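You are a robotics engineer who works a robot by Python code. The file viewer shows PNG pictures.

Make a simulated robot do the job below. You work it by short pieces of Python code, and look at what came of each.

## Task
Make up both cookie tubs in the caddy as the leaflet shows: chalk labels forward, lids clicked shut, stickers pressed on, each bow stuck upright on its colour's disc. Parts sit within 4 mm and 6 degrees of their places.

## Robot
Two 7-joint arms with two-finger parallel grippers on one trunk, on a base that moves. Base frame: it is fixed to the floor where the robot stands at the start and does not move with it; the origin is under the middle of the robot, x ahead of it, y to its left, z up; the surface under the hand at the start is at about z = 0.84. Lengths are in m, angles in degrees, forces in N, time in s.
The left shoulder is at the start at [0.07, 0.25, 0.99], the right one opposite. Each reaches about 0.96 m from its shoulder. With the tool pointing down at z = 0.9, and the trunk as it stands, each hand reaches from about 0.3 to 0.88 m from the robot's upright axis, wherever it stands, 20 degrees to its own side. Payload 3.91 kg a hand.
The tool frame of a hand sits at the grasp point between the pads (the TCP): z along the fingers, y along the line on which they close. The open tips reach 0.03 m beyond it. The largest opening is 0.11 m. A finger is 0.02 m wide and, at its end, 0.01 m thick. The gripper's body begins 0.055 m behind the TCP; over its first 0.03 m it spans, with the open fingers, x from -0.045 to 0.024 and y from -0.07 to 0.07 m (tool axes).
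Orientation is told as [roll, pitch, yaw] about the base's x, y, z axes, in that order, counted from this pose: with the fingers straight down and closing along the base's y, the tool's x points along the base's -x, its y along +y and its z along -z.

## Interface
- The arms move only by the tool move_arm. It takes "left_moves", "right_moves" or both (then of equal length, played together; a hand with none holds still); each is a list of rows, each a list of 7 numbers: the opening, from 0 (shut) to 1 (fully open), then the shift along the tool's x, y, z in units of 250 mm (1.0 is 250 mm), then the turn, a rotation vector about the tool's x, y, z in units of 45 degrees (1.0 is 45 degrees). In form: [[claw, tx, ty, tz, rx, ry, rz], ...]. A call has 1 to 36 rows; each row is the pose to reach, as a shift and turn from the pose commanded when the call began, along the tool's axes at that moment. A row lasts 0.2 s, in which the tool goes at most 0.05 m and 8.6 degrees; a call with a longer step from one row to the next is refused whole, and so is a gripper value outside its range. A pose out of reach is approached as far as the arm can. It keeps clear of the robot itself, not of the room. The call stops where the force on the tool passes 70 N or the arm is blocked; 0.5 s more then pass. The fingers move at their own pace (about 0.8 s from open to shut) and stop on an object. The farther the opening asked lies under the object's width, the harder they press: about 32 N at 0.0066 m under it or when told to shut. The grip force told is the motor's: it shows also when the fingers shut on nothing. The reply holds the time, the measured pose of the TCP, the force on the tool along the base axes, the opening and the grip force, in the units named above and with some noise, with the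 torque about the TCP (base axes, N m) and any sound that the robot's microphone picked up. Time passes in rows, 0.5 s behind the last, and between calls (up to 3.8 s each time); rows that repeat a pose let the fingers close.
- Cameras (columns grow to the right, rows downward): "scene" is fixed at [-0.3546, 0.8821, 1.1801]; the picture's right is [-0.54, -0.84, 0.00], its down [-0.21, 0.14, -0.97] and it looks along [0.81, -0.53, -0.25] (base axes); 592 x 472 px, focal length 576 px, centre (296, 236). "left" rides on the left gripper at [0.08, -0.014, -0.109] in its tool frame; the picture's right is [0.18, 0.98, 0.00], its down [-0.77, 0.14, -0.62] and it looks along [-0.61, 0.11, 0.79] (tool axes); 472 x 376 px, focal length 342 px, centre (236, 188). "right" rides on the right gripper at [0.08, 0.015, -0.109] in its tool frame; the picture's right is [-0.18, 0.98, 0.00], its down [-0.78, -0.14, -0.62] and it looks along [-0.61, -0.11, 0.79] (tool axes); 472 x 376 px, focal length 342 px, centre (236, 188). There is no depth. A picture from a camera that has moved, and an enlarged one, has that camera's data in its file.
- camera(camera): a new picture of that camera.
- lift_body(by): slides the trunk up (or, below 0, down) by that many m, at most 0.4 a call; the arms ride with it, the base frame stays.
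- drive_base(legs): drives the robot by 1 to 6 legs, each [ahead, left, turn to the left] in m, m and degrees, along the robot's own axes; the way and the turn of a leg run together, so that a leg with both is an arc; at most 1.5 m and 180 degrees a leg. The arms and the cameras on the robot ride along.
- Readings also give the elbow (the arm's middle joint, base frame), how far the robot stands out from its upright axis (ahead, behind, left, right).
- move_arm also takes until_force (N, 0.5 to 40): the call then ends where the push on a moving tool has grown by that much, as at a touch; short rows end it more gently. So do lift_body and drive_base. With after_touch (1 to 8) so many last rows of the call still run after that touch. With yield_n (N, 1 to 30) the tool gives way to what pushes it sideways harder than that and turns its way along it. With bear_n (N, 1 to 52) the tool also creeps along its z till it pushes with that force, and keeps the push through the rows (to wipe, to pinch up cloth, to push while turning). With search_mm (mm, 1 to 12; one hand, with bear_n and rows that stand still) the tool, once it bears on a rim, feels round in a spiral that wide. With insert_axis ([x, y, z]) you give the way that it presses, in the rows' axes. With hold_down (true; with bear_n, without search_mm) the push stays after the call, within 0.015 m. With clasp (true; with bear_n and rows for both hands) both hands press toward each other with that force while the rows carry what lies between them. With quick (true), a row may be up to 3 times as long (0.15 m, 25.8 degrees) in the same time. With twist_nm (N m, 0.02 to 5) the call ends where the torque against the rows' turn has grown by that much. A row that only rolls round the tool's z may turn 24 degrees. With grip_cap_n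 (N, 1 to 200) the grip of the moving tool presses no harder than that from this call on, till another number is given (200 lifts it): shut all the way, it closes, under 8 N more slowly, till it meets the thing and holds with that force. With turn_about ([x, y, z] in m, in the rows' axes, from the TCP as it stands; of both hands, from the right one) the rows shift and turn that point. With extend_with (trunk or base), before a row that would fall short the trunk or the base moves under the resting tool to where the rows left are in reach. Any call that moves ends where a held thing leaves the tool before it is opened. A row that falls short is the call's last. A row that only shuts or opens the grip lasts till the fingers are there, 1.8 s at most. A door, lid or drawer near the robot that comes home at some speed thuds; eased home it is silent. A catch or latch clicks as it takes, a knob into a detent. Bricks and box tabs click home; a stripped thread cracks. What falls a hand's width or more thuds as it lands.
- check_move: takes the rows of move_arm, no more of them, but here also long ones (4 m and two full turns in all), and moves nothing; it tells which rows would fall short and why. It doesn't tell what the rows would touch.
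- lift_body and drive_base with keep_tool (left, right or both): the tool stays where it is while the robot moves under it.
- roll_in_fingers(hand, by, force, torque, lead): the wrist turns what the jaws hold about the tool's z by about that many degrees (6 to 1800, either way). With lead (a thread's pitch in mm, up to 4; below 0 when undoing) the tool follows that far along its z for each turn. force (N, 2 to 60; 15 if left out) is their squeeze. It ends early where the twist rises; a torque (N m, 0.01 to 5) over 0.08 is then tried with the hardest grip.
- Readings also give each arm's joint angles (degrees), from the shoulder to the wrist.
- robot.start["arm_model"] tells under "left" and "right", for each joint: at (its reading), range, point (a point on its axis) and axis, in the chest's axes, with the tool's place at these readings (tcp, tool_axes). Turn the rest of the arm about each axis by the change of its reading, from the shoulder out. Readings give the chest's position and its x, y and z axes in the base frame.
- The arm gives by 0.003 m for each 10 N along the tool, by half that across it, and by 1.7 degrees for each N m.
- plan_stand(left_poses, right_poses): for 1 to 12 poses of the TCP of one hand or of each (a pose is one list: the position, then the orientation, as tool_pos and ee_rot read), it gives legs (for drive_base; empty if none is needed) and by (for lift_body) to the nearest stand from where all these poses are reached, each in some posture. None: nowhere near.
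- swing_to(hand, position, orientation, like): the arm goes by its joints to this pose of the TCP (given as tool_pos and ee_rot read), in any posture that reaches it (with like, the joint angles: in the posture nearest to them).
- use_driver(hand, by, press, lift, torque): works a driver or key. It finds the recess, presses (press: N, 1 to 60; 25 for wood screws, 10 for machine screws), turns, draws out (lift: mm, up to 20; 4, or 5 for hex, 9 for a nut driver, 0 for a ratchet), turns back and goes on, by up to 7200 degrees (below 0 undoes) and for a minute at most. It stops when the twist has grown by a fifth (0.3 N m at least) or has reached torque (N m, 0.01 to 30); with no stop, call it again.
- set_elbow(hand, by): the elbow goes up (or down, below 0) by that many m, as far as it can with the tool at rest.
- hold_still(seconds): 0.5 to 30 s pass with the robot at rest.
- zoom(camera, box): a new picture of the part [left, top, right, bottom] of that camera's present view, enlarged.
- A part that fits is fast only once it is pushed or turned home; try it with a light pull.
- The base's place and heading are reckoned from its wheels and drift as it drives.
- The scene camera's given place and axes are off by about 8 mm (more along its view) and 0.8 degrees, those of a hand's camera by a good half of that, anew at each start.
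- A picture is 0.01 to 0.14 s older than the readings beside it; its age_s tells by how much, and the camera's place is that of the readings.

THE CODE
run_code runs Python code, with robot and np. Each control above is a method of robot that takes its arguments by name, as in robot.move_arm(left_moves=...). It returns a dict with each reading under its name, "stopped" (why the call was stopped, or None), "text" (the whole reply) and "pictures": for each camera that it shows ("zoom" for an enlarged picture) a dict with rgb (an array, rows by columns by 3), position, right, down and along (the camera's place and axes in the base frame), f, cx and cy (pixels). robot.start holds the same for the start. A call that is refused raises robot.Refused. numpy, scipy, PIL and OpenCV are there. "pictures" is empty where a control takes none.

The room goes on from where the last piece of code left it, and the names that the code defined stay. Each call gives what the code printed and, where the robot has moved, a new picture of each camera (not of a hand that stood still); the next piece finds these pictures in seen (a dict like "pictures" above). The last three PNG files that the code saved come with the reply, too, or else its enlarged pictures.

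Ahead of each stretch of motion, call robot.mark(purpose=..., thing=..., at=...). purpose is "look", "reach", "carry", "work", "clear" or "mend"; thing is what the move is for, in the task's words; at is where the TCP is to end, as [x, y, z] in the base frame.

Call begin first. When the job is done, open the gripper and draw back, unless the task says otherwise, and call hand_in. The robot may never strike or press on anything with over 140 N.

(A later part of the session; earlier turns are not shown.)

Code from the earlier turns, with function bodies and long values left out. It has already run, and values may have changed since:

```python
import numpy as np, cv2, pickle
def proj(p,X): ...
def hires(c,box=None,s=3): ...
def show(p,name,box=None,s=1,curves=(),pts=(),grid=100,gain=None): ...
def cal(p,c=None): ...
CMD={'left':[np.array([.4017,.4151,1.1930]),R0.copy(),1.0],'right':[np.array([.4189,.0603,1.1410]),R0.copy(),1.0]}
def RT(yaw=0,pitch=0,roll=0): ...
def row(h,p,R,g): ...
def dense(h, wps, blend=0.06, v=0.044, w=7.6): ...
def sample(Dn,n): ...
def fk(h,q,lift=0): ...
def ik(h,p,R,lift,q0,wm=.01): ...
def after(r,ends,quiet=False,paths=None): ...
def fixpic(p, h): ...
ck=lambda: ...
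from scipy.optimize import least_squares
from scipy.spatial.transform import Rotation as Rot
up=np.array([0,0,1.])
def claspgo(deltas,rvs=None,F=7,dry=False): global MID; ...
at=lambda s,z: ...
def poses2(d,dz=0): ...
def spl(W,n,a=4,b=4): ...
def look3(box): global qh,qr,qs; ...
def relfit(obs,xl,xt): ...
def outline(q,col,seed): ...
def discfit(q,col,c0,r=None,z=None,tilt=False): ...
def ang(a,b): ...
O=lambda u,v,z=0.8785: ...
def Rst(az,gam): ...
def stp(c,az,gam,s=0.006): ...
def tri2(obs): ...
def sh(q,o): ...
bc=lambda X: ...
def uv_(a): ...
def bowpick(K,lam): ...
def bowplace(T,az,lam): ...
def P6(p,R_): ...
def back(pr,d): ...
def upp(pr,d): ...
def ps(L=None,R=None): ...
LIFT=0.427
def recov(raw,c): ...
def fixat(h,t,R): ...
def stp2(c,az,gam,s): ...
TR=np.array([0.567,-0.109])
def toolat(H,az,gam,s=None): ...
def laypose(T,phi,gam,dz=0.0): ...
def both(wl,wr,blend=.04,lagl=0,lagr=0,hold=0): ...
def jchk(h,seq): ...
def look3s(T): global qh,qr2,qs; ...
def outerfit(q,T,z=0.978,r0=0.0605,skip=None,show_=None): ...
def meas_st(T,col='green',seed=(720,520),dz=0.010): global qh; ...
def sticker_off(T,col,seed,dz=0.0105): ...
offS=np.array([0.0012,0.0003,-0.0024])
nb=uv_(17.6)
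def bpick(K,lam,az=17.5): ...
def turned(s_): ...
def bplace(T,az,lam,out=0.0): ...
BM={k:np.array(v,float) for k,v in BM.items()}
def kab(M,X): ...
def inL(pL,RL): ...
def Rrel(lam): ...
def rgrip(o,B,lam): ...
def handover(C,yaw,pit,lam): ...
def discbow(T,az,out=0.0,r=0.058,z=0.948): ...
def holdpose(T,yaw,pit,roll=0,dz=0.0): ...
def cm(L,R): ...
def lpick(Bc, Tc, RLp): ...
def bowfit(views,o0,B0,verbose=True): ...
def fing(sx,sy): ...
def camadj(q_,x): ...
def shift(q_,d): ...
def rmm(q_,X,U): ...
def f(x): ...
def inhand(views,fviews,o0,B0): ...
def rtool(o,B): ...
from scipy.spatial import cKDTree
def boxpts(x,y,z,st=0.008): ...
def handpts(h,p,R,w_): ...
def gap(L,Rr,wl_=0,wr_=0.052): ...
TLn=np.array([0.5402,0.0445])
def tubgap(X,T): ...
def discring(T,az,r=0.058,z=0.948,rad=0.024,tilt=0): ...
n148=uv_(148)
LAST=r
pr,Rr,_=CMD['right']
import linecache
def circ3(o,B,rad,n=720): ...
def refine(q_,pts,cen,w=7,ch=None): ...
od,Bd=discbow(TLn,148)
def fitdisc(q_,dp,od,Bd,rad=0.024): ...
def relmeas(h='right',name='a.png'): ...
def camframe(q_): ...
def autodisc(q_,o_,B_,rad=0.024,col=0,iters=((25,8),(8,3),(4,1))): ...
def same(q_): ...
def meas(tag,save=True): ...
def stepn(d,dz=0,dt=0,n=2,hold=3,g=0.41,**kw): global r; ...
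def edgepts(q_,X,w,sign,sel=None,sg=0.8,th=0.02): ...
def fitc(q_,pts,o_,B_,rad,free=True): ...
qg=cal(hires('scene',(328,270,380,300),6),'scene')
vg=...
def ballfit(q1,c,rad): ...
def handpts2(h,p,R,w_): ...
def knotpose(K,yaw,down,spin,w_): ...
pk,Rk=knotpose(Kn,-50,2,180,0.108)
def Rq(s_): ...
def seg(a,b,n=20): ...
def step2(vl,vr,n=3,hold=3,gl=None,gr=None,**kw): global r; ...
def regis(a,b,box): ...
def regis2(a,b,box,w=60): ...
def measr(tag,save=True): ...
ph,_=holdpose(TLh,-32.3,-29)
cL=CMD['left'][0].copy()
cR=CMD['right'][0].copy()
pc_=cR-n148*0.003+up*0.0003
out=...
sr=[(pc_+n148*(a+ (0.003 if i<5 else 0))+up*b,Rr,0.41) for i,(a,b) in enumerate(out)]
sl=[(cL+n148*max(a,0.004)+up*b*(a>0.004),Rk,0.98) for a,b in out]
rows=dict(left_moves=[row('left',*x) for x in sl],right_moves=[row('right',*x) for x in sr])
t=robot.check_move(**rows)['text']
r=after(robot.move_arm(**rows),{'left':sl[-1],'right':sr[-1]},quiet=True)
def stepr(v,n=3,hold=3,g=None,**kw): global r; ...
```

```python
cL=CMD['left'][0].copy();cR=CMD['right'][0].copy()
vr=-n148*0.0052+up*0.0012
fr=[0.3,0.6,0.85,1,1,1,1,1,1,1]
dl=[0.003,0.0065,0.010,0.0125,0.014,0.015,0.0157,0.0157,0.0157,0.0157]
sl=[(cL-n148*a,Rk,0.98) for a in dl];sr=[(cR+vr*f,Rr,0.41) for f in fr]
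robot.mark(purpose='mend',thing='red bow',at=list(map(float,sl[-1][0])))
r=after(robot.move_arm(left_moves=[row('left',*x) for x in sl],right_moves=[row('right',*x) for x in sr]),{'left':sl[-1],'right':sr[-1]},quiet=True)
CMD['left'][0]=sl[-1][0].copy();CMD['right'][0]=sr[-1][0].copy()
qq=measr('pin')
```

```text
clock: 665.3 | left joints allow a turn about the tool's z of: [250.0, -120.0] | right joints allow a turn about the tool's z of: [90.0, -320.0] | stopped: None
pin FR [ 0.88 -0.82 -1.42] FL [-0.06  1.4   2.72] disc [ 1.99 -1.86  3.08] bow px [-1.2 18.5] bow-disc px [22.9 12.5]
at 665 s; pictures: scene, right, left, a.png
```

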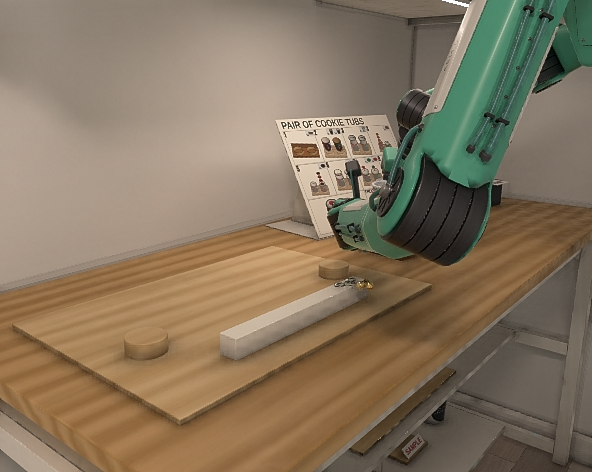

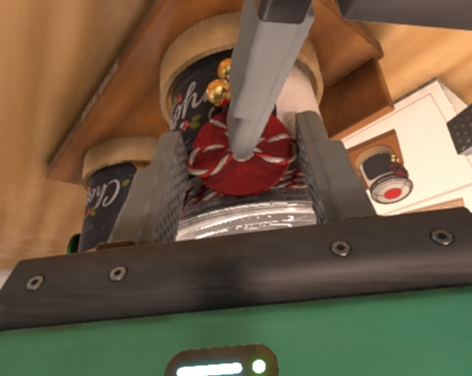

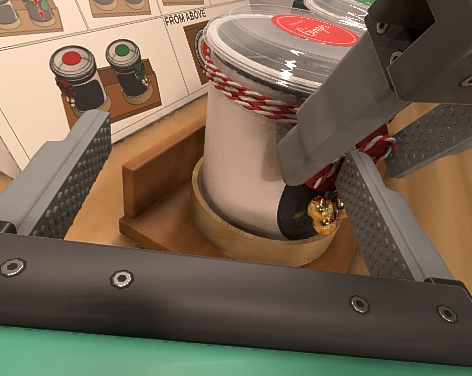

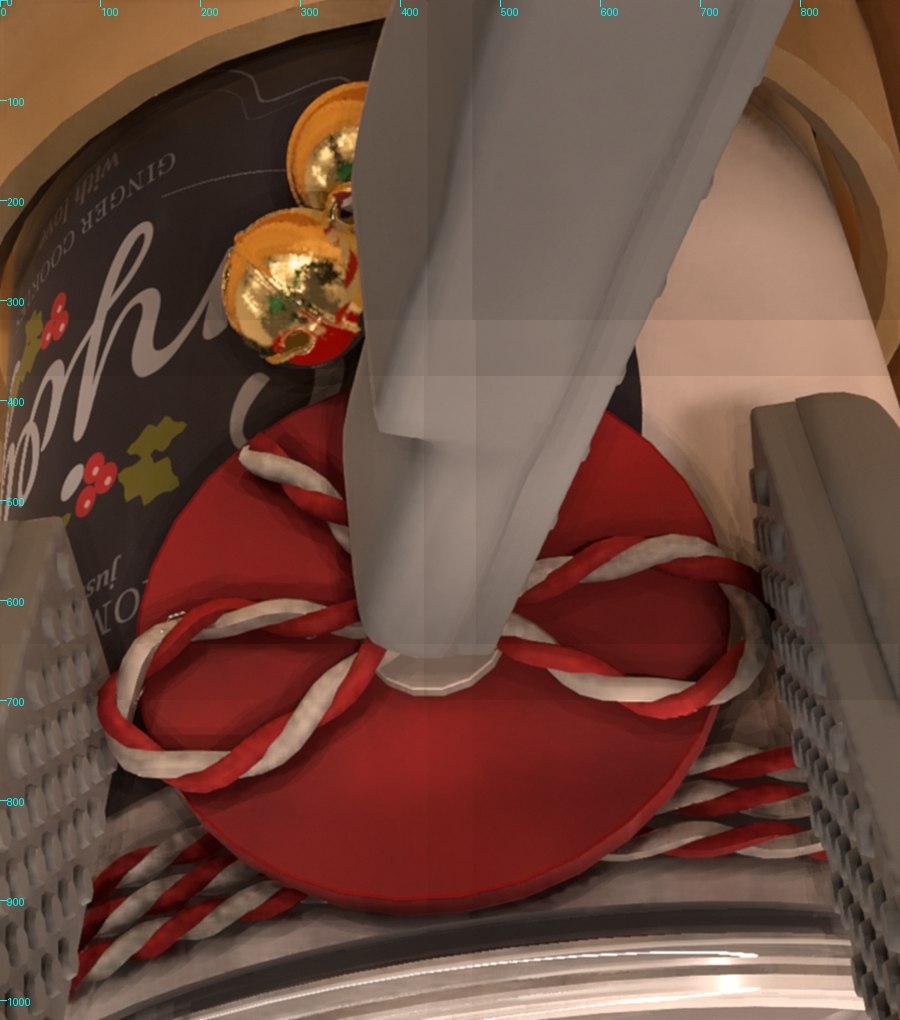

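```python
cL=CMD['left'][0].copy();cR=CMD['right'][0].copy();dz=-up*0.001
cR1=cR+dz
wr=[(cR1+n148*0.011+up*0.022,Rr,0.60,0.35),(cR1+n148*0.016+up*0.068,Rr,0.4,0.7),(ph+up*0.022+n148*0.012,Rr,0.0,0.8),(ph+up*0.004,Rr,0.0,0.3)]
CMD['right']=[cR1,Rr,0.60];Dr=dense('right',wr,0.015);sr=sample(Dr,int(np.ceil(Dr[0][-1]+1.7))+2);CMD['right']=[cR,Rr,0.41]
stepr(dz,n=2,hold=0) if False else None
step2(dz+Bd[:,1]*0.0004,dz,n=2,hold=1);measr('lowered',save=False)
cL=CMD['left'][0].copy()
sr=[(cR1,Rr,0.52),(cR1,Rr,0.58),(cR1,Rr,0.60),(cR1,Rr,0.60)]+sr+[sr[-1]]*2
sl=[(cL-n148*0.0003*min(1,(i+1)/2),Rk,0.98) for i in range(len(sr))]
rows=dict(left_moves=[row('left',*x) for x in sl],right_moves=[row('right',*x) for x in sr]);t=robot.check_move(**rows)['text'];assert 'every row' in t,t
robot.mark(purpose='reach',thing='ginger tub lid, to hold the tub down',at=list(map(float,ph)))
r=after(robot.move_arm(**rows,grip_cap_n=200),{'left':sl[-1],'right':sr[-1]});CMD['left'][0]=sl[-1][0].copy()
print(np.round(Bd.T@np.array(r['left_mean force']),2))
qlA=cal(fixpic(hires('left',(260,90,420,260),6),'left'),'left');show(qlA,'b.png')
```

```text
clock: 666.0 | left joints allow a turn about the tool's z of: [250.0, -120.0] | right joints allow a turn about the tool's z of: [90.0, -320.0] | stopped: None
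[]
lowered FR [ 1.    1.41 -1.12] FL [ 0.8  -0.79  3.16] disc [ 1.96 -1.85  3.  ] bow px [-1.2 18.6] bow-disc px [22.8 12.4]
left pos [0.5142 0.1398 0.9462] rot [0.1, 88.0, 129.5] err mm [-1.1  0.7  0.1] [-0.   0.  -0.6] F [-2.0, 1.1, 2.0] T [-0.07, 0.04, -0.15] open 0.1077 grip 0.3 q [-3.4, 28.4, -27.0, 93.0, 136.1, -26.7, 64.5]
right pos [0.5228 0.0571 1.0244] rot [1.3, -28.8, -32.3] err mm [-0.3  1.6  0. ] [-0.1  0.   0.1] F [0.0, -0.4, 0.4] T [0.01, -0.03, 0.01] open 0.0002 grip 24.6 q [69.4, 4.6, -100.9, 94.1, 44.1, -95.8, 126.4]
clock: 670.0 | left joints allow a turn about the tool's z of: [250.0, -120.0] | right joints allow a turn about the tool's z of: [90.0, -320.0] | stopped: None
[1.7  0.11 2.71]
at 670 s; pictures: scene, right, left, b.png
```

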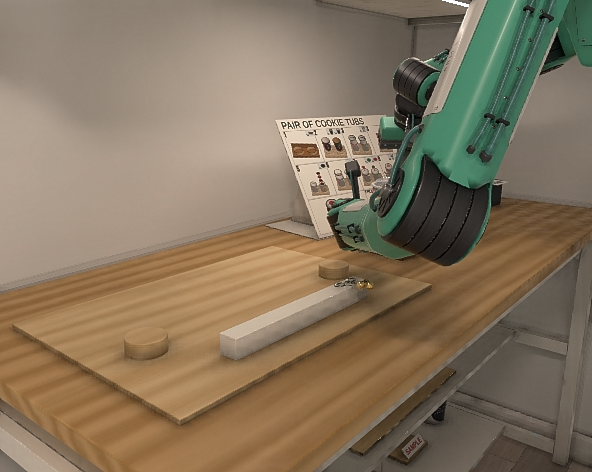

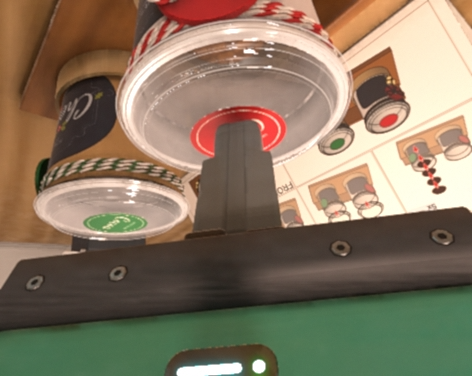

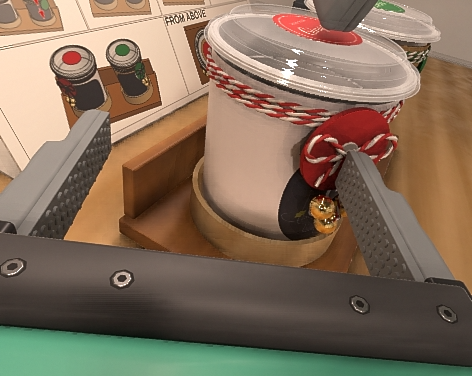

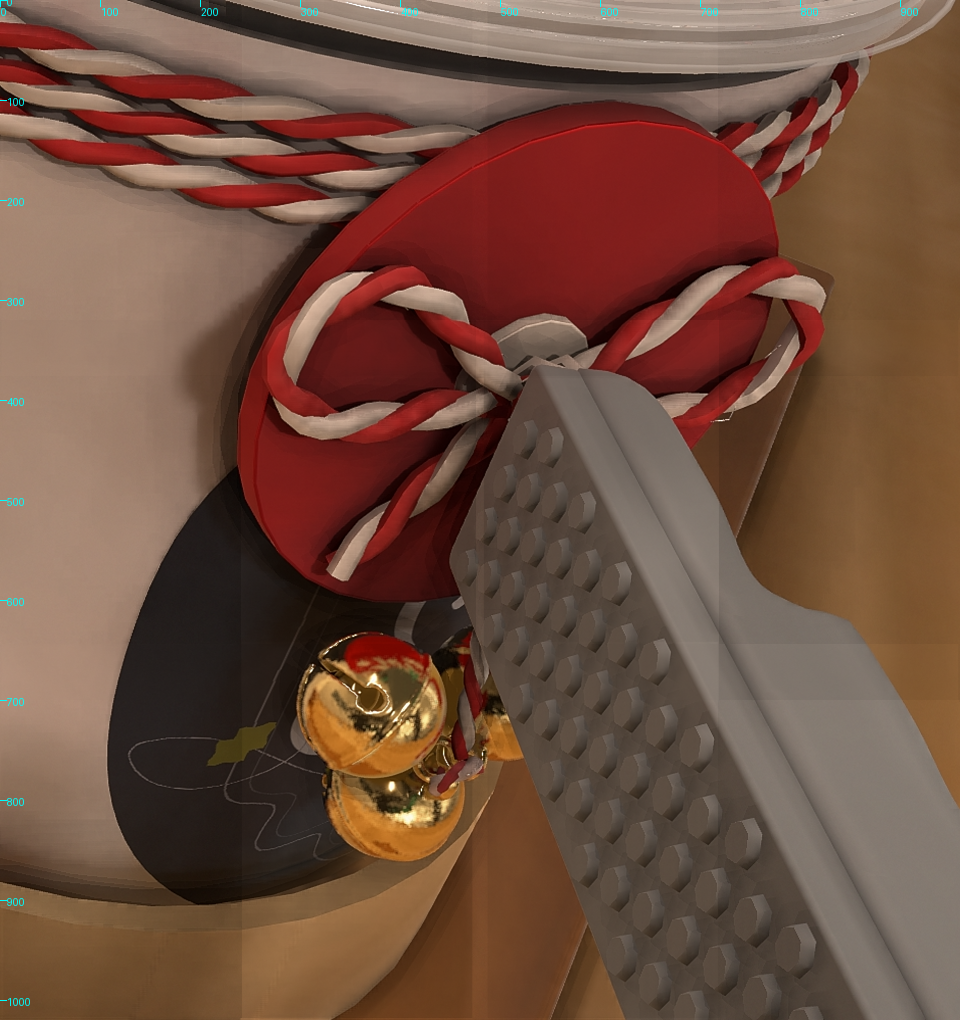

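```python
cL=CMD['left'][0].copy();cR=CMD['right'][0].copy()
zr=[0.002,0.004,0.007,0.010,0.013,0.0155,0.017]+[0.017]*6
fl=[0.0,0.12,0.35,0.58,0.8,0.94,1]+[1]*6
vl=np.array([0.003,0,-0.0005])-n148*0.0012+Bd[:,1]*0.0002
sl=[(cL+vl*f,Rk,0.98) for f in fl];sr=[(cR-up*z,Rr,0.0) for z in zr]
robot.mark(purpose='work',thing='red bow',at=list(map(float,sl[-1][0]-n148*0.005)))
r=after(robot.move_arm(left_moves=[row('left',*x) for x in sl],right_moves=[row('right',*x) for x in sr]),{'left':sl[-1],'right':sr[-1]},quiet=True)
def lrel(q_):
    b=(regis2(qlA['rgb'],q_['rgb'],(270,265,470,440),30)+regis2(qlA['rgb'],q_['rgb'],(640,255,830,340),30))/2
    d=(regis2(qlA['rgb'],q_['rgb'],(520,90,760,170),30)+regis2(qlA['rgb'],q_['rgb'],(200,470,330,600),30))/2
    print('FL',np.round(Bd.T@np.array(r['left_mean force']),2),'FR',r['right_mean force'],'bow-disc',np.round(b-d,1))
qlB=cal(fixpic(hires('left',(260,90,420,260),6),'left'),'left');lrel(qlB)
cLb=CMD['left'][0].copy()
step2(-n148*0.0055+Bd[:,1]*0.0006+up*0.0003,np.zeros(3),n=5,hold=7)
qlC=cal(fixpic(hires('left',(260,90,420,260),6),'left'),'left');lrel(qlC);show(qlC,'b.png')
```

```text
clock: 672.7 | left joints allow a turn about the tool's z of: [250.0, -120.0] | right joints allow a turn about the tool's z of: [90.0, -320.0] | stopped: None
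FL [1.31 0.34 7.13] FR [1.71, -2.04, 30.38] bow-disc [ 0.5 -0. ]
clock: 675.2 | left joints allow a turn about the tool's z of: [250.0, -120.0] | right joints allow a turn about the tool's z of: [90.0, -320.0] | stopped: None
[]
FL [ 1.99 -0.49 14.74] FR [3.27, -2.84, 28.82] bow-disc [ 2.3 -0.6]
at 675 s; pictures: scene, right, left, b.png
```

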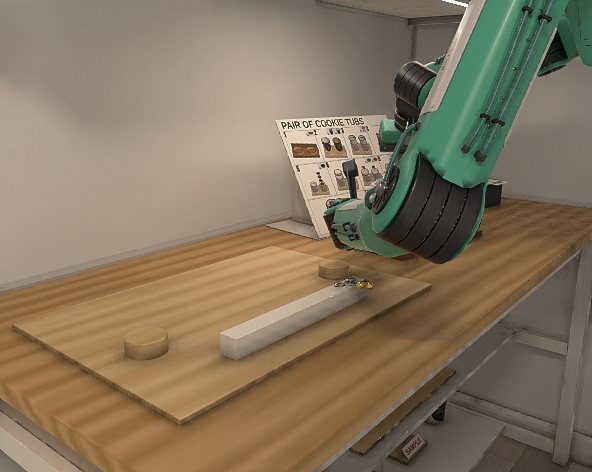

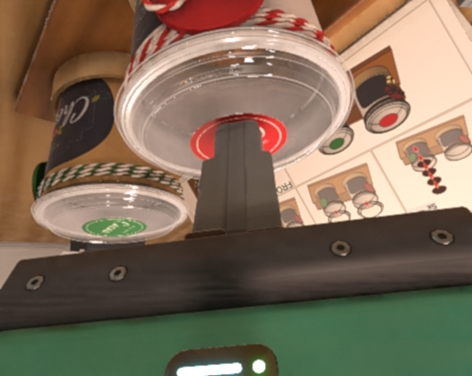

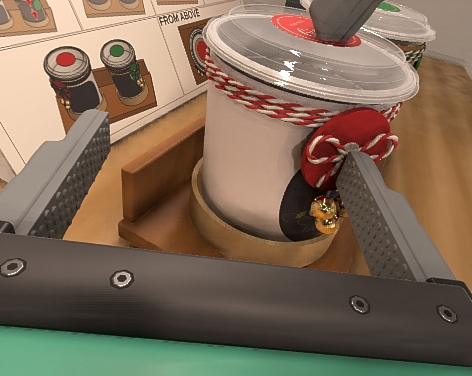

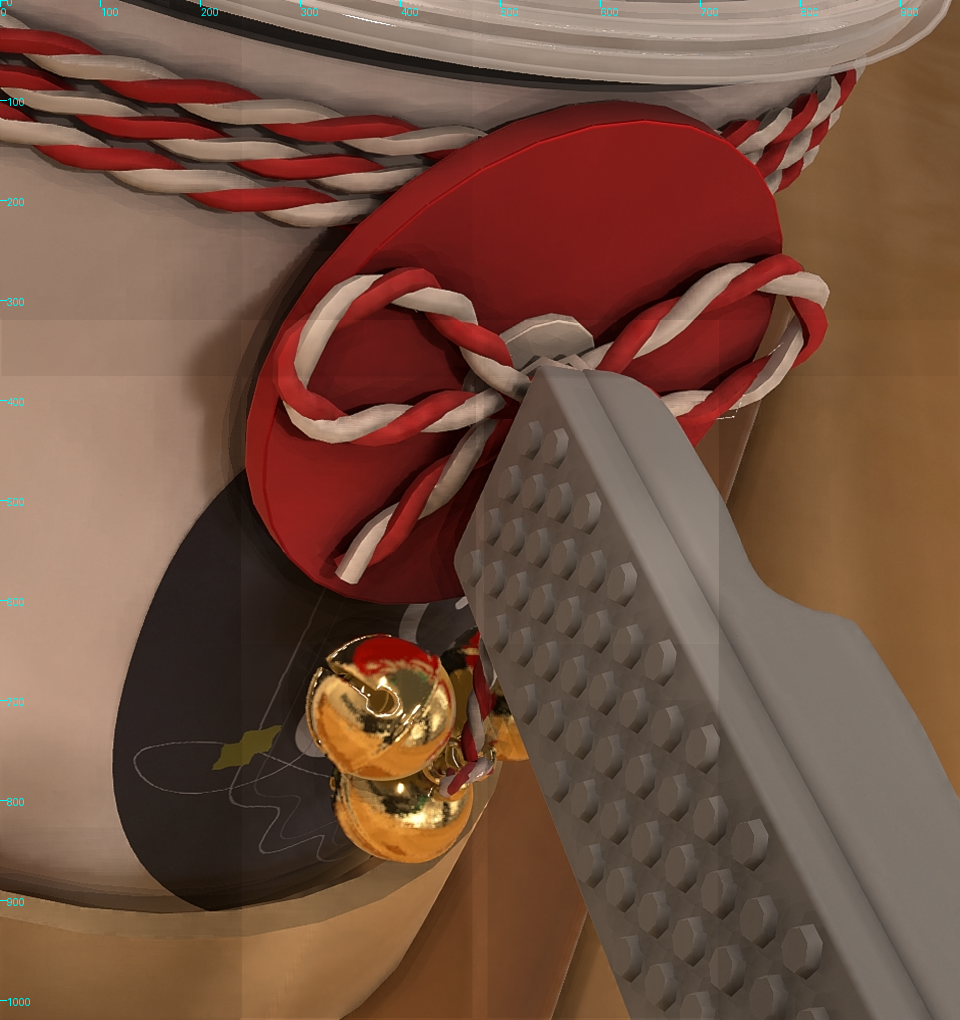

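```python
cL=CMD['left'][0].copy()
vs=[cL-n148*d for d in (0.0012,0.0024,0.0034,0.0034,0.0034,0.0034,0.0034,0.0034,0.0034)]
end=cLb+n148*0.0012
vs+=[vs[-1]+(end-vs[-1])*f for f in (0.2,0.45,0.7,0.9,1,1,1)]
r=after(robot.move_arm(left_moves=[row('left',p_,Rk,0.98) for p_ in vs]),{'left':(end,Rk,0.98)},quiet=True);CMD['left'][0]=end.copy()
print(np.round(Bd.T@np.array(r['left_mean force']),2))
cL=CMD['left'][0].copy();cR=CMD['right'][0].copy()
pg=cR1.copy()-n148*0.0003
wr=[(ph+up*0.005,Rr,0.0,0.1),(ph+up*0.022+n148*0.012,Rr,0.2,0.5),(pg+n148*0.017+up*0.066,Rr,0.60,0.6),(pg+n148*0.011+up*0.022,Rr,0.60,0.6),(pg,Rr,0.54,0.2)]
Dr=dense('right',wr,0.012);sr=sample(Dr,int(np.ceil(Dr[0][-1]+1.7)));sr+=[(pg,Rr,0.505)]*2
vl=-np.array([0.003,0,-0.0005])
sl=[(cL+vl*np.clip((x[0][2]-cR[2])/0.0135,0,1) if i<8 else cL+vl,Rk,0.98) for i,x in enumerate(sr)]
rows=dict(left_moves=[row('left',*x) for x in sl],right_moves=[row('right',*x) for x in sr]);t=robot.check_move(**rows)['text'];assert 'every row' in t,t
robot.mark(purpose='reach',thing='red bow, for the check',at=list(map(float,pg)))
r=after(robot.move_arm(**rows),{'left':sl[-1],'right':sr[-1]},quiet=True);CMD['left'][0]=sl[-1][0].copy();CMD['right'][0]=pg.copy()
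qq=measr('around')
```

```text
clock: 678.5 | left joints allow a turn about the tool's z of: [250.0, -120.0] | stopped: None
[ 1.69 -0.92  6.84]
clock: 682.3 | left joints allow a turn about the tool's z of: [250.0, -120.0] | right joints allow a turn about the tool's z of: [90.0, -320.0] | stopped: None
around FR [0.1  0.21 0.26] FL [0.62 0.03 1.35] disc [ 5.17 -1.33  3.33] bow px [10.9 53.8] bow-disc px [24.3 15.9]
at 682 s; pictures: scene, right, left, a.png
```

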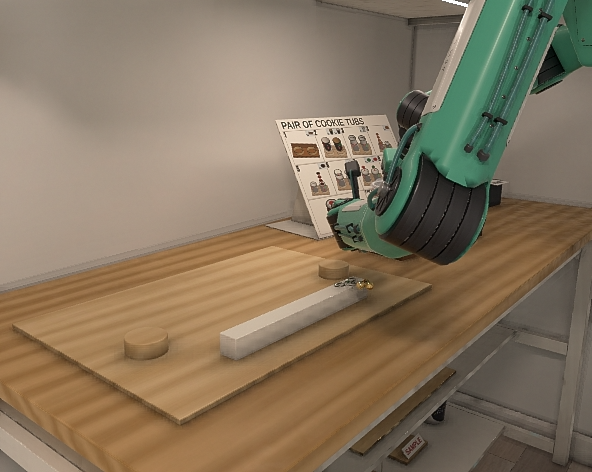

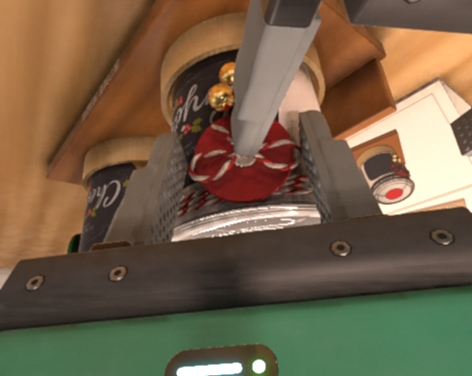

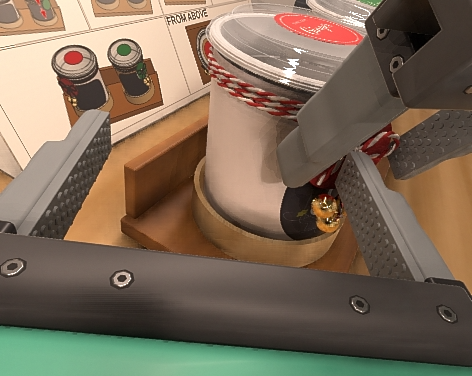

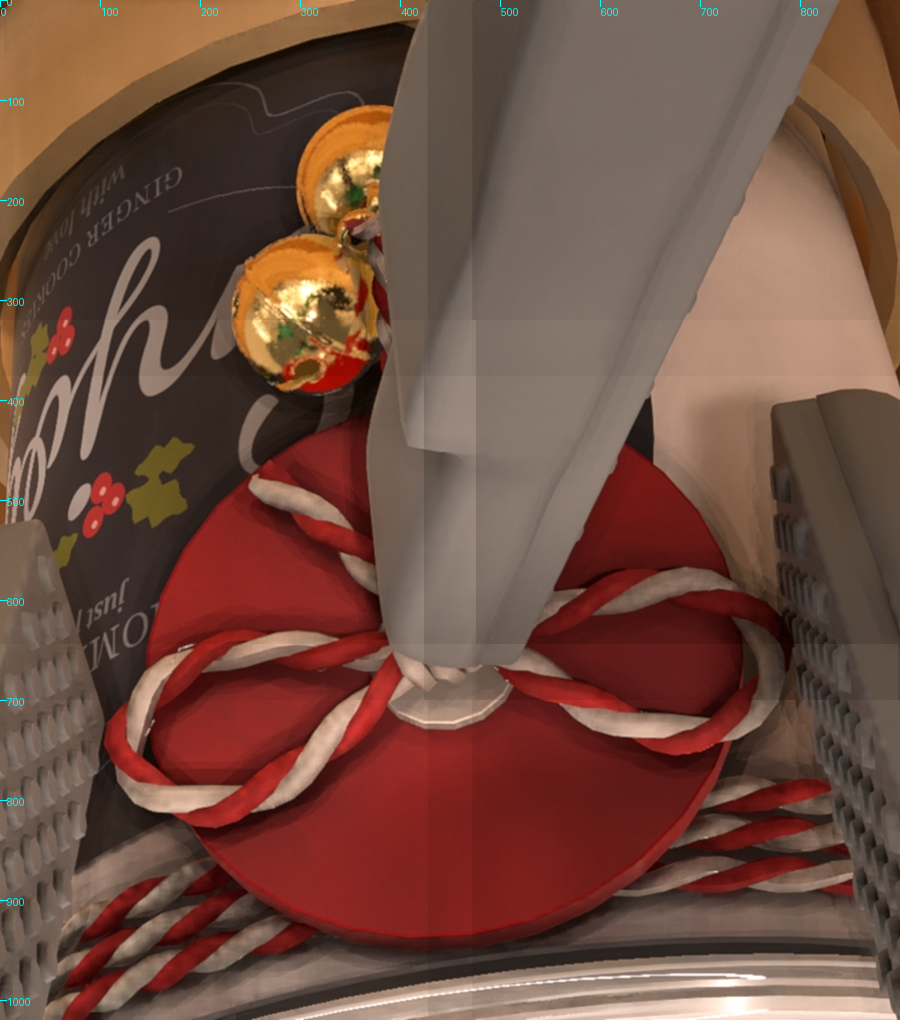

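```python
cR=CMD['right'][0].copy();c2=cR+up*0.002+Bd[:,1]*0.0007
rows=[row('right',(cR+c2)/2,Rr,0.5),row('right',c2,Rr,0.48),row('right',c2,Rr,0.45)]+[row('right',c2,Rr,0.41)]*6
r=after(robot.move_arm(right_moves=rows,grip_cap_n=3),{'right':(c2,Rr,0.41)},quiet=True);CMD['right'][0]=c2.copy()
measr('regrip',save=False)
assert r['right_grasp_force']>2.5 and r['right_opening']<0.0535
robot.mark(purpose='work',thing='red bow',at=list(map(float,CMD['right'][0]+n148*0.005)))
step2(n148*0.014,n148*0.002-up*0.001,n=5);qq=measr('back',save=False)
stepr(n148*0.003-up*0.0003,n=3);qq=measr('pull')
```

```text
clock: 684.3 | right joints allow a turn about the tool's z of: [90.0, -320.0] | stopped: None
regrip FR [-0.3  -0.76 -1.26] FL [0.91 0.55 1.04] disc [ 3.39 -1.88  3.01] bow px [ 2.2 47.5] bow-disc px [24.4 25.8]
clock: 686.0 | left joints allow a turn about the tool's z of: [250.0, -130.0] | right joints allow a turn about the tool's z of: [90.0, -320.0] | stopped: None
[]
back FR [0.19 0.16 0.11] FL [-0.07  0.27 -0.28] disc [ 2.43 -1.4   1.38] bow px [ 2.6 48. ] bow-disc px [18.  27.8]
clock: 687.5 | right joints allow a turn about the tool's z of: [80.0, -320.0] | stopped: None
pull FR [-0.24 -0.11 -0.28] FL [ 0.05 -0.06  0.2 ] disc [ 2.35 -1.98 -1.49] bow px [ 2.6 48.1] bow-disc px [21.  10.6]
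at 688 s; pictures: scene, right, left, a.png
```

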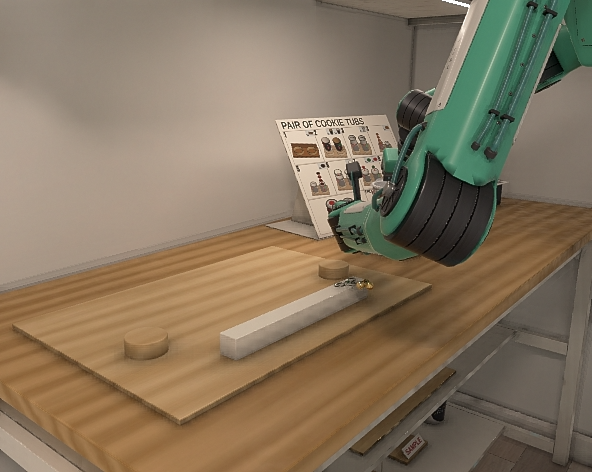

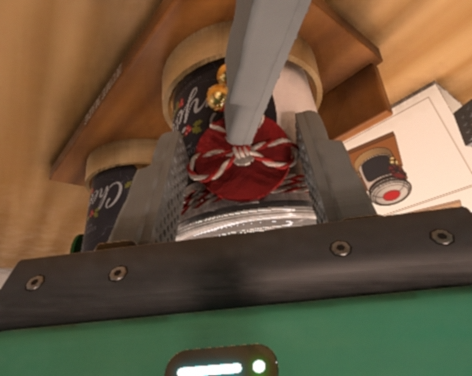

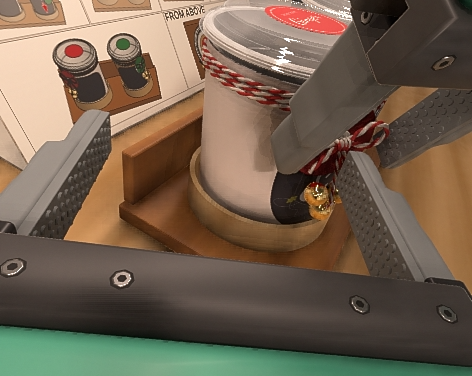

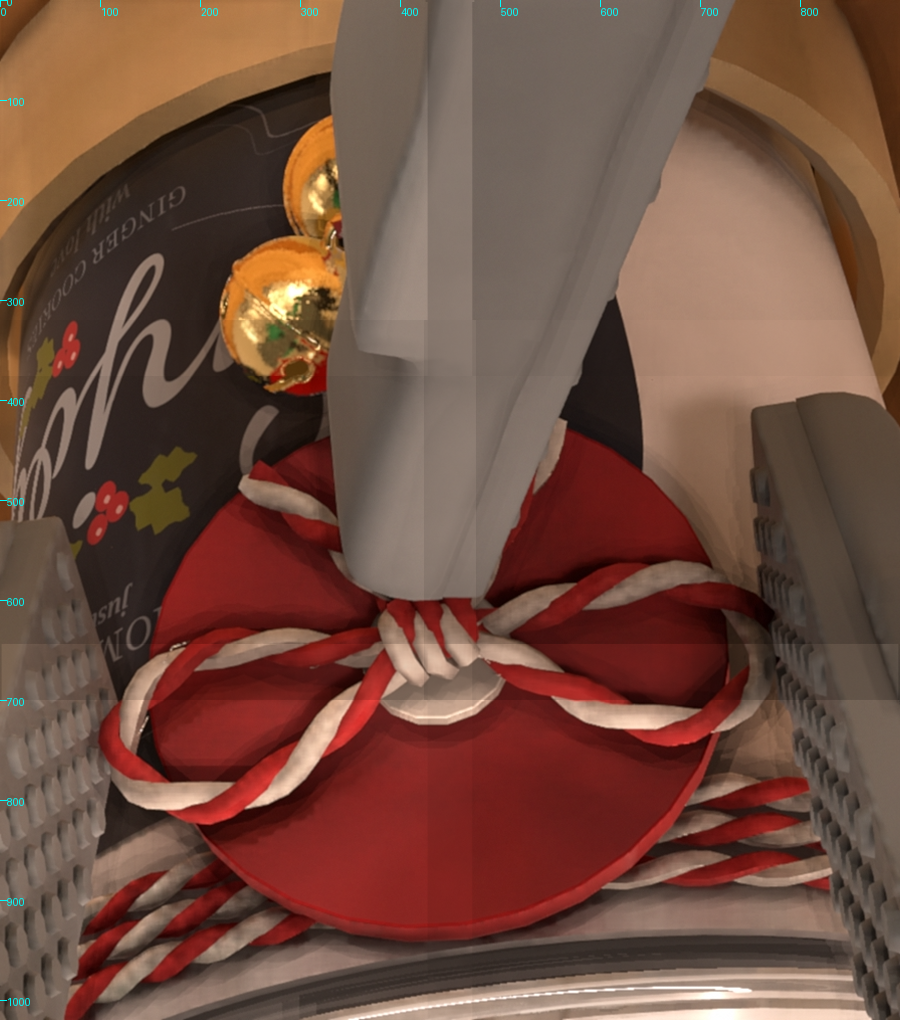

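```python
qLn=np.array(LAST['left_joint angles']);qRn=np.array(LAST['right_joint angles'])
qgs=shift(qg,offS)
def fitflat(views,o0,az0,z):
    def f(x):
        o=np.r_[x[:2],z];B=np.c_[uv_(x[2]),uv_(x[2]+90),up];out=[]
        for q_,ob in views:
            X=np.array([o+B@BM[k] for k in ob]);d=np.linalg.norm(X-q_['position'],axis=1)
            out.append(((proj(q_,X)-np.array(list(ob.values()),float))*d[:,None]/q_['f']*1e3).ravel())
        return np.concatenate(out)
    s_=least_squares(f,[o0[0],o0[1],az0],x_scale=[1e-3,1e-3,1]);print(s_.x,np.round(s_.fun,1));return np.r_[s_.x[:2],z],np.c_[uv_(s_.x[2]),uv_(s_.x[2]+90),up]
og,Bg=fitflat([(qgs,vg)],np.array([0.32,0.348]),17.6,0.8775)
ACg=og+Bg@(BM['A']+BM['C'])/2+up*0.001;print(ACg)
def bellpick(AC,az,pit,dep=0.0235):
    R_=RT(az,pit);return AC-R_[:,2]*dep,R_
for pit in (15,0,-15,-30,-45):
    x=bellpick(ACg,17.6,pit)
    for q0_ in (qLn,np.array([58,18,-74,79,80,-98,64.])):
        q_,e,m,el=ik('left',*x,LIFT,q0_);print(pit,np.round(x[0],3),np.round(q_),round(e,3),round(m),np.round(el,2))
    Bb=np.c_[nb,np.cross(up,nb),up];print('   handover gap',round(gap(x,rgrip(og,Bb,60),0.026,0.066),3))
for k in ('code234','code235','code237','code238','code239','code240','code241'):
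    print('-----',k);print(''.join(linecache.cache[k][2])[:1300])
```

```text
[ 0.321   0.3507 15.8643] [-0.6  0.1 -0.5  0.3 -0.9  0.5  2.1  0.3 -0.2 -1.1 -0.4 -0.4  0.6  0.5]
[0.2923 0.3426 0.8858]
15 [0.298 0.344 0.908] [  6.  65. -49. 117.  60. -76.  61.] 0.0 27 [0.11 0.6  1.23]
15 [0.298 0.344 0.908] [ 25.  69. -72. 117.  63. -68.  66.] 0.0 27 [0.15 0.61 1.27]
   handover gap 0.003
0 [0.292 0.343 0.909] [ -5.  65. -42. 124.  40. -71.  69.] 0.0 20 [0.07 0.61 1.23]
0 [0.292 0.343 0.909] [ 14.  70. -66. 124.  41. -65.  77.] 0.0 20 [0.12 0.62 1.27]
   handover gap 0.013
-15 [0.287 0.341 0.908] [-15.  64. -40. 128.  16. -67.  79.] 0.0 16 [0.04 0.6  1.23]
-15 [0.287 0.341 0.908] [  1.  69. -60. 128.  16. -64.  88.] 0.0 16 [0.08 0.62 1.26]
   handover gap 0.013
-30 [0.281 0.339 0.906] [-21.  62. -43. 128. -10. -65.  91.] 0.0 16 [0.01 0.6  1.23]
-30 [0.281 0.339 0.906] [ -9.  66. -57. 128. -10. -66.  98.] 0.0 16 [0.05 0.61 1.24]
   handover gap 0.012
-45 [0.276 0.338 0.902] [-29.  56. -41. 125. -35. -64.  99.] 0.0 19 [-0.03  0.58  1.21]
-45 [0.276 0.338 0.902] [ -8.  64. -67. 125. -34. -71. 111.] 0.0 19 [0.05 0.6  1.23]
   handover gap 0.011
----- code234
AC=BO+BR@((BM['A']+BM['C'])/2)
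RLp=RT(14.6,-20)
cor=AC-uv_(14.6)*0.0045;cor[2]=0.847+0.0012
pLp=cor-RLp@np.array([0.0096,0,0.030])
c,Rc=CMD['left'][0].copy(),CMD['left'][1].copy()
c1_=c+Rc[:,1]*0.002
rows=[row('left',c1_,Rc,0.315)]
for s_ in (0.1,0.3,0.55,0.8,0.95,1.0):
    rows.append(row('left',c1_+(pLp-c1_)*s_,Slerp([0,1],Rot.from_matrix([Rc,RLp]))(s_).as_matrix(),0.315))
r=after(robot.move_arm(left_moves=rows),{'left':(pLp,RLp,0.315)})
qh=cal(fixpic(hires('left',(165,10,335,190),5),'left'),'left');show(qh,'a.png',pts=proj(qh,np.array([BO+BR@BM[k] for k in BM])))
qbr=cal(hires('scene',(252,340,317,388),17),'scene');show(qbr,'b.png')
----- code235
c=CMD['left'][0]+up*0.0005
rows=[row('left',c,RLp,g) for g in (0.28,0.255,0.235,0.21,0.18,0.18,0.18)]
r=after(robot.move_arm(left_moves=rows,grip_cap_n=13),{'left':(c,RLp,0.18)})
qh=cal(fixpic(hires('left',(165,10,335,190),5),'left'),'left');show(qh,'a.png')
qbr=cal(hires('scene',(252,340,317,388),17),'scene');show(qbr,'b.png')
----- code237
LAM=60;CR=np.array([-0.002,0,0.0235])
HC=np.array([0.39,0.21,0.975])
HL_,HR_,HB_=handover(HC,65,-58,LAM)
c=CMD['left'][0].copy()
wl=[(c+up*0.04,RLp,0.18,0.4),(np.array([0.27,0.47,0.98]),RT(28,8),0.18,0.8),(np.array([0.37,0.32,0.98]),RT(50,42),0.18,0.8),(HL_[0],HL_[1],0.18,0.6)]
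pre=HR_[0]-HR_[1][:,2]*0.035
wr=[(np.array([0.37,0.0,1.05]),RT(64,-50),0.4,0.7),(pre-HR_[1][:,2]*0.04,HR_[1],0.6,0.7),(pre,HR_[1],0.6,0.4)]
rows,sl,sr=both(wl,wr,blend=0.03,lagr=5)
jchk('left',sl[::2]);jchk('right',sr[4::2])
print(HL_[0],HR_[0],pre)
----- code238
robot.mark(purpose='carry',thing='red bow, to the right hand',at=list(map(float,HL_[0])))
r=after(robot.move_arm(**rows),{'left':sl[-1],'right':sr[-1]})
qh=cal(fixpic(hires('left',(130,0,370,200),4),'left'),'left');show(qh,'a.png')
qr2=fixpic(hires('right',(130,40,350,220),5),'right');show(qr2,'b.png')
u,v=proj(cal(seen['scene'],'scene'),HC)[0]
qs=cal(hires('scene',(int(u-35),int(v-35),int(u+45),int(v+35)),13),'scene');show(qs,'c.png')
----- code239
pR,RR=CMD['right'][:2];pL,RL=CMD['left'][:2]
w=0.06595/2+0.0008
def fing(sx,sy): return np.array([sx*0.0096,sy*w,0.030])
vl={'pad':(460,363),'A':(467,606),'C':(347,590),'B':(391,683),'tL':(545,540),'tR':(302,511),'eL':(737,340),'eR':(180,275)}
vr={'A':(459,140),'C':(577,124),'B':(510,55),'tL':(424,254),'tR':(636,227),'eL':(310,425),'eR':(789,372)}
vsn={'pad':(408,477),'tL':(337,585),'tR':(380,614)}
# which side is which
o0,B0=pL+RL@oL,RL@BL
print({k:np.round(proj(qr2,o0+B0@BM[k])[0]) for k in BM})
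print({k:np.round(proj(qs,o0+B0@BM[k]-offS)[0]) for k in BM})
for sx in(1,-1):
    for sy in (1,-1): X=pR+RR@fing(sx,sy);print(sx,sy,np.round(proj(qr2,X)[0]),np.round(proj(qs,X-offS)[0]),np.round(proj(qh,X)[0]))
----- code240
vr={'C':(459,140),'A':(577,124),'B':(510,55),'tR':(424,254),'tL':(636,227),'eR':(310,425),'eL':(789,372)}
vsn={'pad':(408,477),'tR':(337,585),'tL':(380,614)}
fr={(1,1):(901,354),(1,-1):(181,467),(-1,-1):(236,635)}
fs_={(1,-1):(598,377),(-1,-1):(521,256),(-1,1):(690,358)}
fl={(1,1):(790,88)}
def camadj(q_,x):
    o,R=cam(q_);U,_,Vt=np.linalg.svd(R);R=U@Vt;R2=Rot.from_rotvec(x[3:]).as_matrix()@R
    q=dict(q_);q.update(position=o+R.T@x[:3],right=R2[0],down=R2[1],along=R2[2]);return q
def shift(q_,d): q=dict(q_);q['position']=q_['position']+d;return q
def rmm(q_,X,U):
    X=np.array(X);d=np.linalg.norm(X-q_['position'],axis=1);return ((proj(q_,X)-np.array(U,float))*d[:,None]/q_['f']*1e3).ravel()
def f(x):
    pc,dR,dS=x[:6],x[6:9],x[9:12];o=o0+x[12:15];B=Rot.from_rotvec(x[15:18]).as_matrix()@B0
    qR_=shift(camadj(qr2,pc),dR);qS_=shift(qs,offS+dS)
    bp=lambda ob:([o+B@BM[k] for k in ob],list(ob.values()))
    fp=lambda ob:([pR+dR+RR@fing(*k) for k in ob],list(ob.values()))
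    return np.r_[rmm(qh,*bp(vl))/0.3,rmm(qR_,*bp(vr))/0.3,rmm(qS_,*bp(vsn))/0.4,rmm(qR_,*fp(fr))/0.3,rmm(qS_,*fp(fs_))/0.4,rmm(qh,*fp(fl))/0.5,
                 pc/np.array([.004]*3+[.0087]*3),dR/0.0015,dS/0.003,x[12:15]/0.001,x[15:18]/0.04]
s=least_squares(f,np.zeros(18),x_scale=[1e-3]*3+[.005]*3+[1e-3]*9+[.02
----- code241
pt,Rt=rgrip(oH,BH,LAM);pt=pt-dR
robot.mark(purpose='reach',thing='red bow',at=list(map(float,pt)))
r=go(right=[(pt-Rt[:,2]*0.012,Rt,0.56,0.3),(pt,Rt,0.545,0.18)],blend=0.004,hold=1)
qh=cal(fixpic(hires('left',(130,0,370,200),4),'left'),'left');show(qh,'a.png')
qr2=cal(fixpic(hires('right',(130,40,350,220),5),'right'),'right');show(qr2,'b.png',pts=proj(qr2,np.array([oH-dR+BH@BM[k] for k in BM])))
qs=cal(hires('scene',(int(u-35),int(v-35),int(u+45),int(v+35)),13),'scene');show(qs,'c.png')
at 688 s; pictures: none, as the robot has not moved
```

```python
RLg=RT(17.0,-15)
def bellpick2(AC,R_,dep=0.0215,sh=0.004): return AC-R_@np.array([-sh,0,dep])
pLg=bellpick2(ACg,RLg);print(pLg)
qg_,e,m,el=ik('left',pLg+up*0.03,RLg,LIFT,np.array([-15,64,-40,128,16,-67,79.]));print(np.round(qg_))
for s_ in np.linspace(0,1,6):
    a,B_,J=fk('left',qLn+(qg_-qLn)*s_,LIFT);print(round(s_,1),np.round(a,3),np.round(B_[:,2],2),np.round(B_[:,0],2),np.round(J[3],2),np.round(J[5],2))
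def Rq(s_): return fk('left',qLn+(qg_-qLn)*s_,LIFT)[1]
cL=CMD['left'][0].copy();cR=CMD['right'][0].copy()
print(np.degrees(Rot.from_matrix(Rk.T@RLg).magnitude()))
wl=[(cL-Rk[:,2]*0.035+up*0.012,Rk,0.98,0.5),(np.array([0.445,0.245,0.985]),Rq(0.25),0.7,1.0),(np.array([0.37,0.30,0.99]),Rq(0.6),0.4,1.0),(pLg+up*0.06+np.array([0.01,0,0]),Rq(0.95),0.33,1.0),(pLg+up*0.026,RLg,0.33,0.4)]
RWait=RT(10,-40);pWait=np.array([0.41,-0.03,1.05])
wr=[(cR+n148*0.02+up*0.006,Rr,0.41,0.4),(np.array([0.425,0.06,1.02]),RT(-22,-32),0.41,0.7),(pWait,RWait,0.41,0.8)]
rows,sl,sr=both(wl,wr,blend=0.025,lagr=4)
qa,qb=qLn.copy(),qRn.copy()
for a_,b_ in zip(sl,sr):
    X=handpts2('left',a_[0],a_[1],a_[2]*0.11);Y=handpts2('right',b_[0],b_[1],0.052)
    qa,e,m,el=ik('left',a_[0],a_[1],LIFT,qa);qb,e2,m2,_=ik('right',b_[0],b_[1],LIFT,qb);J=fk('left',qa,LIFT)[2]
    print(np.round(a_[0],3),'gap',round(cKDTree(X).query(Y)[0].min(),3),'tub',round(tubgap(X,TLn),3),round(min(tubgap(Y,TLn),tubgap(Y,TR)),3),'low',round(X[:,2].min(),3),'bow',round(np.linalg.norm(np.vstack([X,seg(J[3],J[5])])-np.array([0.305,0.345,0.885]),axis=1).min(),3),np.round(qa),round(m),round(m2))
```

```text
[0.2833 0.3398 0.9055]
[ -4.  71. -53. 132.  17. -67.  86.]
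0.0 [0.502 0.144 0.953] [ 0.64 -0.77 -0.04] [ 0.02 -0.03  1.  ] [0.06 0.44 1.06] [0.38 0.29 0.96]
0.2 [0.431 0.126 0.949] [ 0.35 -0.91 -0.24] [-0.23 -0.33  0.92] [0.06 0.48 1.09] [0.36 0.3  0.99]
0.4 [0.36  0.145 0.924] [ 0.1  -0.84 -0.54] [-0.49 -0.51  0.7 ] [0.06 0.53 1.13] [0.34 0.3  1.03]
0.6 [0.307 0.199 0.902] [-0.01 -0.58 -0.81] [-0.72 -0.56  0.41] [0.07 0.57 1.17] [0.31 0.31 1.06]
0.8 [0.283 0.272 0.902] [ 0.05 -0.24 -0.97] [-0.88 -0.47  0.07] [0.07 0.6  1.22] [0.27 0.32 1.09]
1.0 [0.283 0.34  0.936] [ 0.25  0.08 -0.97] [-0.92 -0.28 -0.26] [0.07 0.62 1.27] [0.24 0.33 1.12]
139.80864435757877
24 min dist 0.075 every row is in reach
[0.498 0.153 0.949] gap 0.017 tub 0.02 -0.003 low 0.905 bow 0.03 [-11.  17. -10.  94. 113. -39.  77.] 40 16
[0.488 0.165 0.955] gap 0.014 tub 0.036 -0.003 low 0.911 bow 0.035 [-13.  13.  -4.  96. 107. -45.  81.] 36 16
[0.478 0.18  0.961] gap 0.011 tub 0.055 -0.003 low 0.917 bow 0.048 [-14.  15.  -2.  97. 106. -48.  81.] 38 16
[0.471 0.193 0.966] gap 0.015 tub 0.073 -0.003 low 0.919 bow 0.068 [-13.  18.  -1.  98. 105. -53.  80.] 41 16
[0.464 0.206 0.971] gap 0.028 tub 0.092 0.002 low 0.922 bow 0.082 [-13.  21.  -1.  99. 104. -57.  78.] 44 16
[0.458 0.22  0.976] gap 0.043 tub 0.104 0.013 low 0.926 bow 0.076 [-12.  25.  -1. 100. 103. -60.  76.] 44 15
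[0.45  0.233 0.981] gap 0.069 tub 0.113 0.018 low 0.931 bow 0.081 [-12.  29.  -3. 100. 103. -62.  74.] 44 14
[0.441 0.245 0.984] gap 0.099 tub 0.122 0.023 low 0.936 bow 0.088 [-11.  34.  -5. 102. 103. -63.  71.] 42 14
[0.432 0.254 0.986] gap 0.127 tub 0.13 0.029 low 0.941 bow 0.091 [-11.  40.  -8. 103. 103. -63.  69.] 41 13
[0.422 0.262 0.987] gap 0.148 tub 0.139 0.034 low 0.945 bow 0.09 [-10.  46. -11. 105. 102. -61.  68.] 39 13
[0.411 0.27  0.987] gap 0.168 tub 0.149 0.04 low 0.945 bow 0.093 [ -9.  52. -16. 108. 102. -59.  66.] 36 13
[0.4   0.278 0.988] gap 0.19 tub 0.162 0.048 low 0.945 bow 0.099 [ -6.  58. -22. 110. 101. -56.  65.] 34 11
[0.389 0.286 0.989] gap 0.214 tub 0.175 0.057 low 0.946 bow 0.102 [ -2.  65. -30. 112.  99. -52.  65.] 32 15
[0.379 0.293 0.989] gap 0.234 tub 0.19 0.065 low 0.946 bow 0.096 [  5.  70. -39. 115.  96. -50.  65.] 29 16
[0.367 0.301 0.988] gap 0.241 tub 0.206 0.069 low 0.946 bow 0.086 [ 10.  73. -47. 118.  90. -49.  67.] 26 15
[0.355 0.307 0.985] gap 0.239 tub 0.22 0.069 low 0.944 bow 0.075 [ 13.  75. -52. 121.  81. -49.  71.] 23 15
[0.343 0.314 0.981] gap 0.238 tub 0.233 0.069 low 0.942 bow 0.065 [ 13.  76. -54. 124.  71. -50.  75.] 20 15
[0.331 0.32  0.978] gap 0.237 tub 0.237 0.069 low 0.94 bow 0.058 [ 12.  77. -55. 127.  61. -52.  79.] 17 15
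[0.319 0.327 0.974] gap 0.238 tub 0.241 0.069 low 0.938 bow 0.053 [ 11.  77. -56. 130.  51. -55.  83.] 14 15
[0.307 0.333 0.97 ] gap 0.242 tub 0.246 0.069 low 0.935 bow 0.053 [  9.  77. -57. 132.  40. -59.  85.] 12 15
[0.296 0.338 0.964] gap 0.243 tub 0.25 0.069 low 0.931 bow 0.05 [  7.  76. -59. 134.  30. -63.  87.] 10 15
[0.289 0.34  0.951] gap 0.245 tub 0.253 0.069 low 0.919 bow 0.041 [  5.  74. -59. 133.  24. -64.  88.] 11 15
[0.285 0.34  0.938] gap 0.246 tub 0.254 0.069 low 0.906 bow 0.032 [  3.  73. -60. 132.  19. -65.  89.] 12 15
[0.283 0.34  0.932] gap 0.246 tub 0.255 0.069 low 0.9 bow 0.027 [  2.  72. -60. 132.  17. -66.  89.] 12 15
at 688 s; pictures: scene
```

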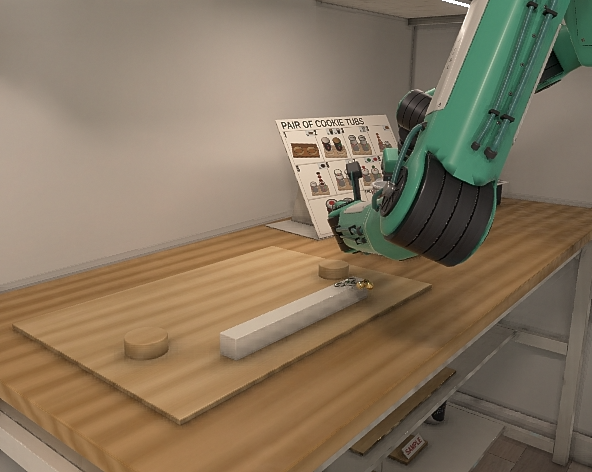

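```python
wl=[(cL-Rk[:,2]*0.04+up*0.004,Rk,0.98,0.5),(np.array([0.447,0.255,0.982]),Rq(0.25),0.7,1.0),(np.array([0.37,0.305,0.99]),Rq(0.6),0.4,1.0),(pLg+up*0.06+np.array([0.01,0,0]),Rq(0.95),0.33,1.0),(pLg+up*0.026,RLg,0.33,0.4)]
rows,sl,sr=both(wl,wr,blend=0.025,lagr=4)
print([round(cKDTree(handpts2('left',a_[0],a_[1],a_[2]*0.11)).query(handpts2('right',b_[0],b_[1],0.052))[0].min(),3) for a_,b_ in list(zip(sl,sr))[:8]])
robot.mark(purpose='reach',thing='green bow',at=list(map(float,pLg)))
r=after(robot.move_arm(**rows,grip_cap_n=13),{'left':sl[-1],'right':sr[-1]})
qh=cal(fixpic(hires('left',(150,60,340,250),5),'left'),'left');show(qh,'a.png',pts=proj(qh,np.array([og+Bg@BM[k] for k in BM])))
qbr=cal(hires('scene',(325,250,395,305),6),'scene');show(qbr,'b.png',s=2.5,grid=50)
qr=hires('right',(150,60,340,230),4);show(qr,'c.png')
```

```text
24 min dist 0.075 every row is in reach
[np.float64(0.017), np.float64(0.019), np.float64(0.017), np.float64(0.021), np.float64(0.034), np.float64(0.05), np.float64(0.075), np.float64(0.106)]
left pos [0.2836 0.341  0.9328] rot [0.3, -15.0, 16.9] err mm [0.3 1.2 1.3] [ 0.3  0.1 -0. ] F [0.1, -0.2, -0.1] T [0.02, -0.04, -0.02] open 0.0367 grip 0.1 q [-5.2, 70.2, -51.5, 132.7, 17.1, -67.8, 85.7]
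right pos [ 0.4102 -0.0296  1.0498] rot [-0.4, -39.8, 9.9] err mm [ 0.2  0.4 -0.2] [-0.3  0.1 -0.4] F [-0.3, -0.7, 0.3] T [0.01, 0.02, -0.02] open 0.0519 grip 10.9 q [78.9, 18.2, -122.5, 129.5, 20.4, -87.8, 117.5]
clock: 692.8 | left joints allow a turn about the tool's z of: [270.0, -170.0] | right joints allow a turn about the tool's z of: [160.0, -320.0] | stopped: None
at 693 s; pictures: scene, right, left, a.png, b.png, c.png
```

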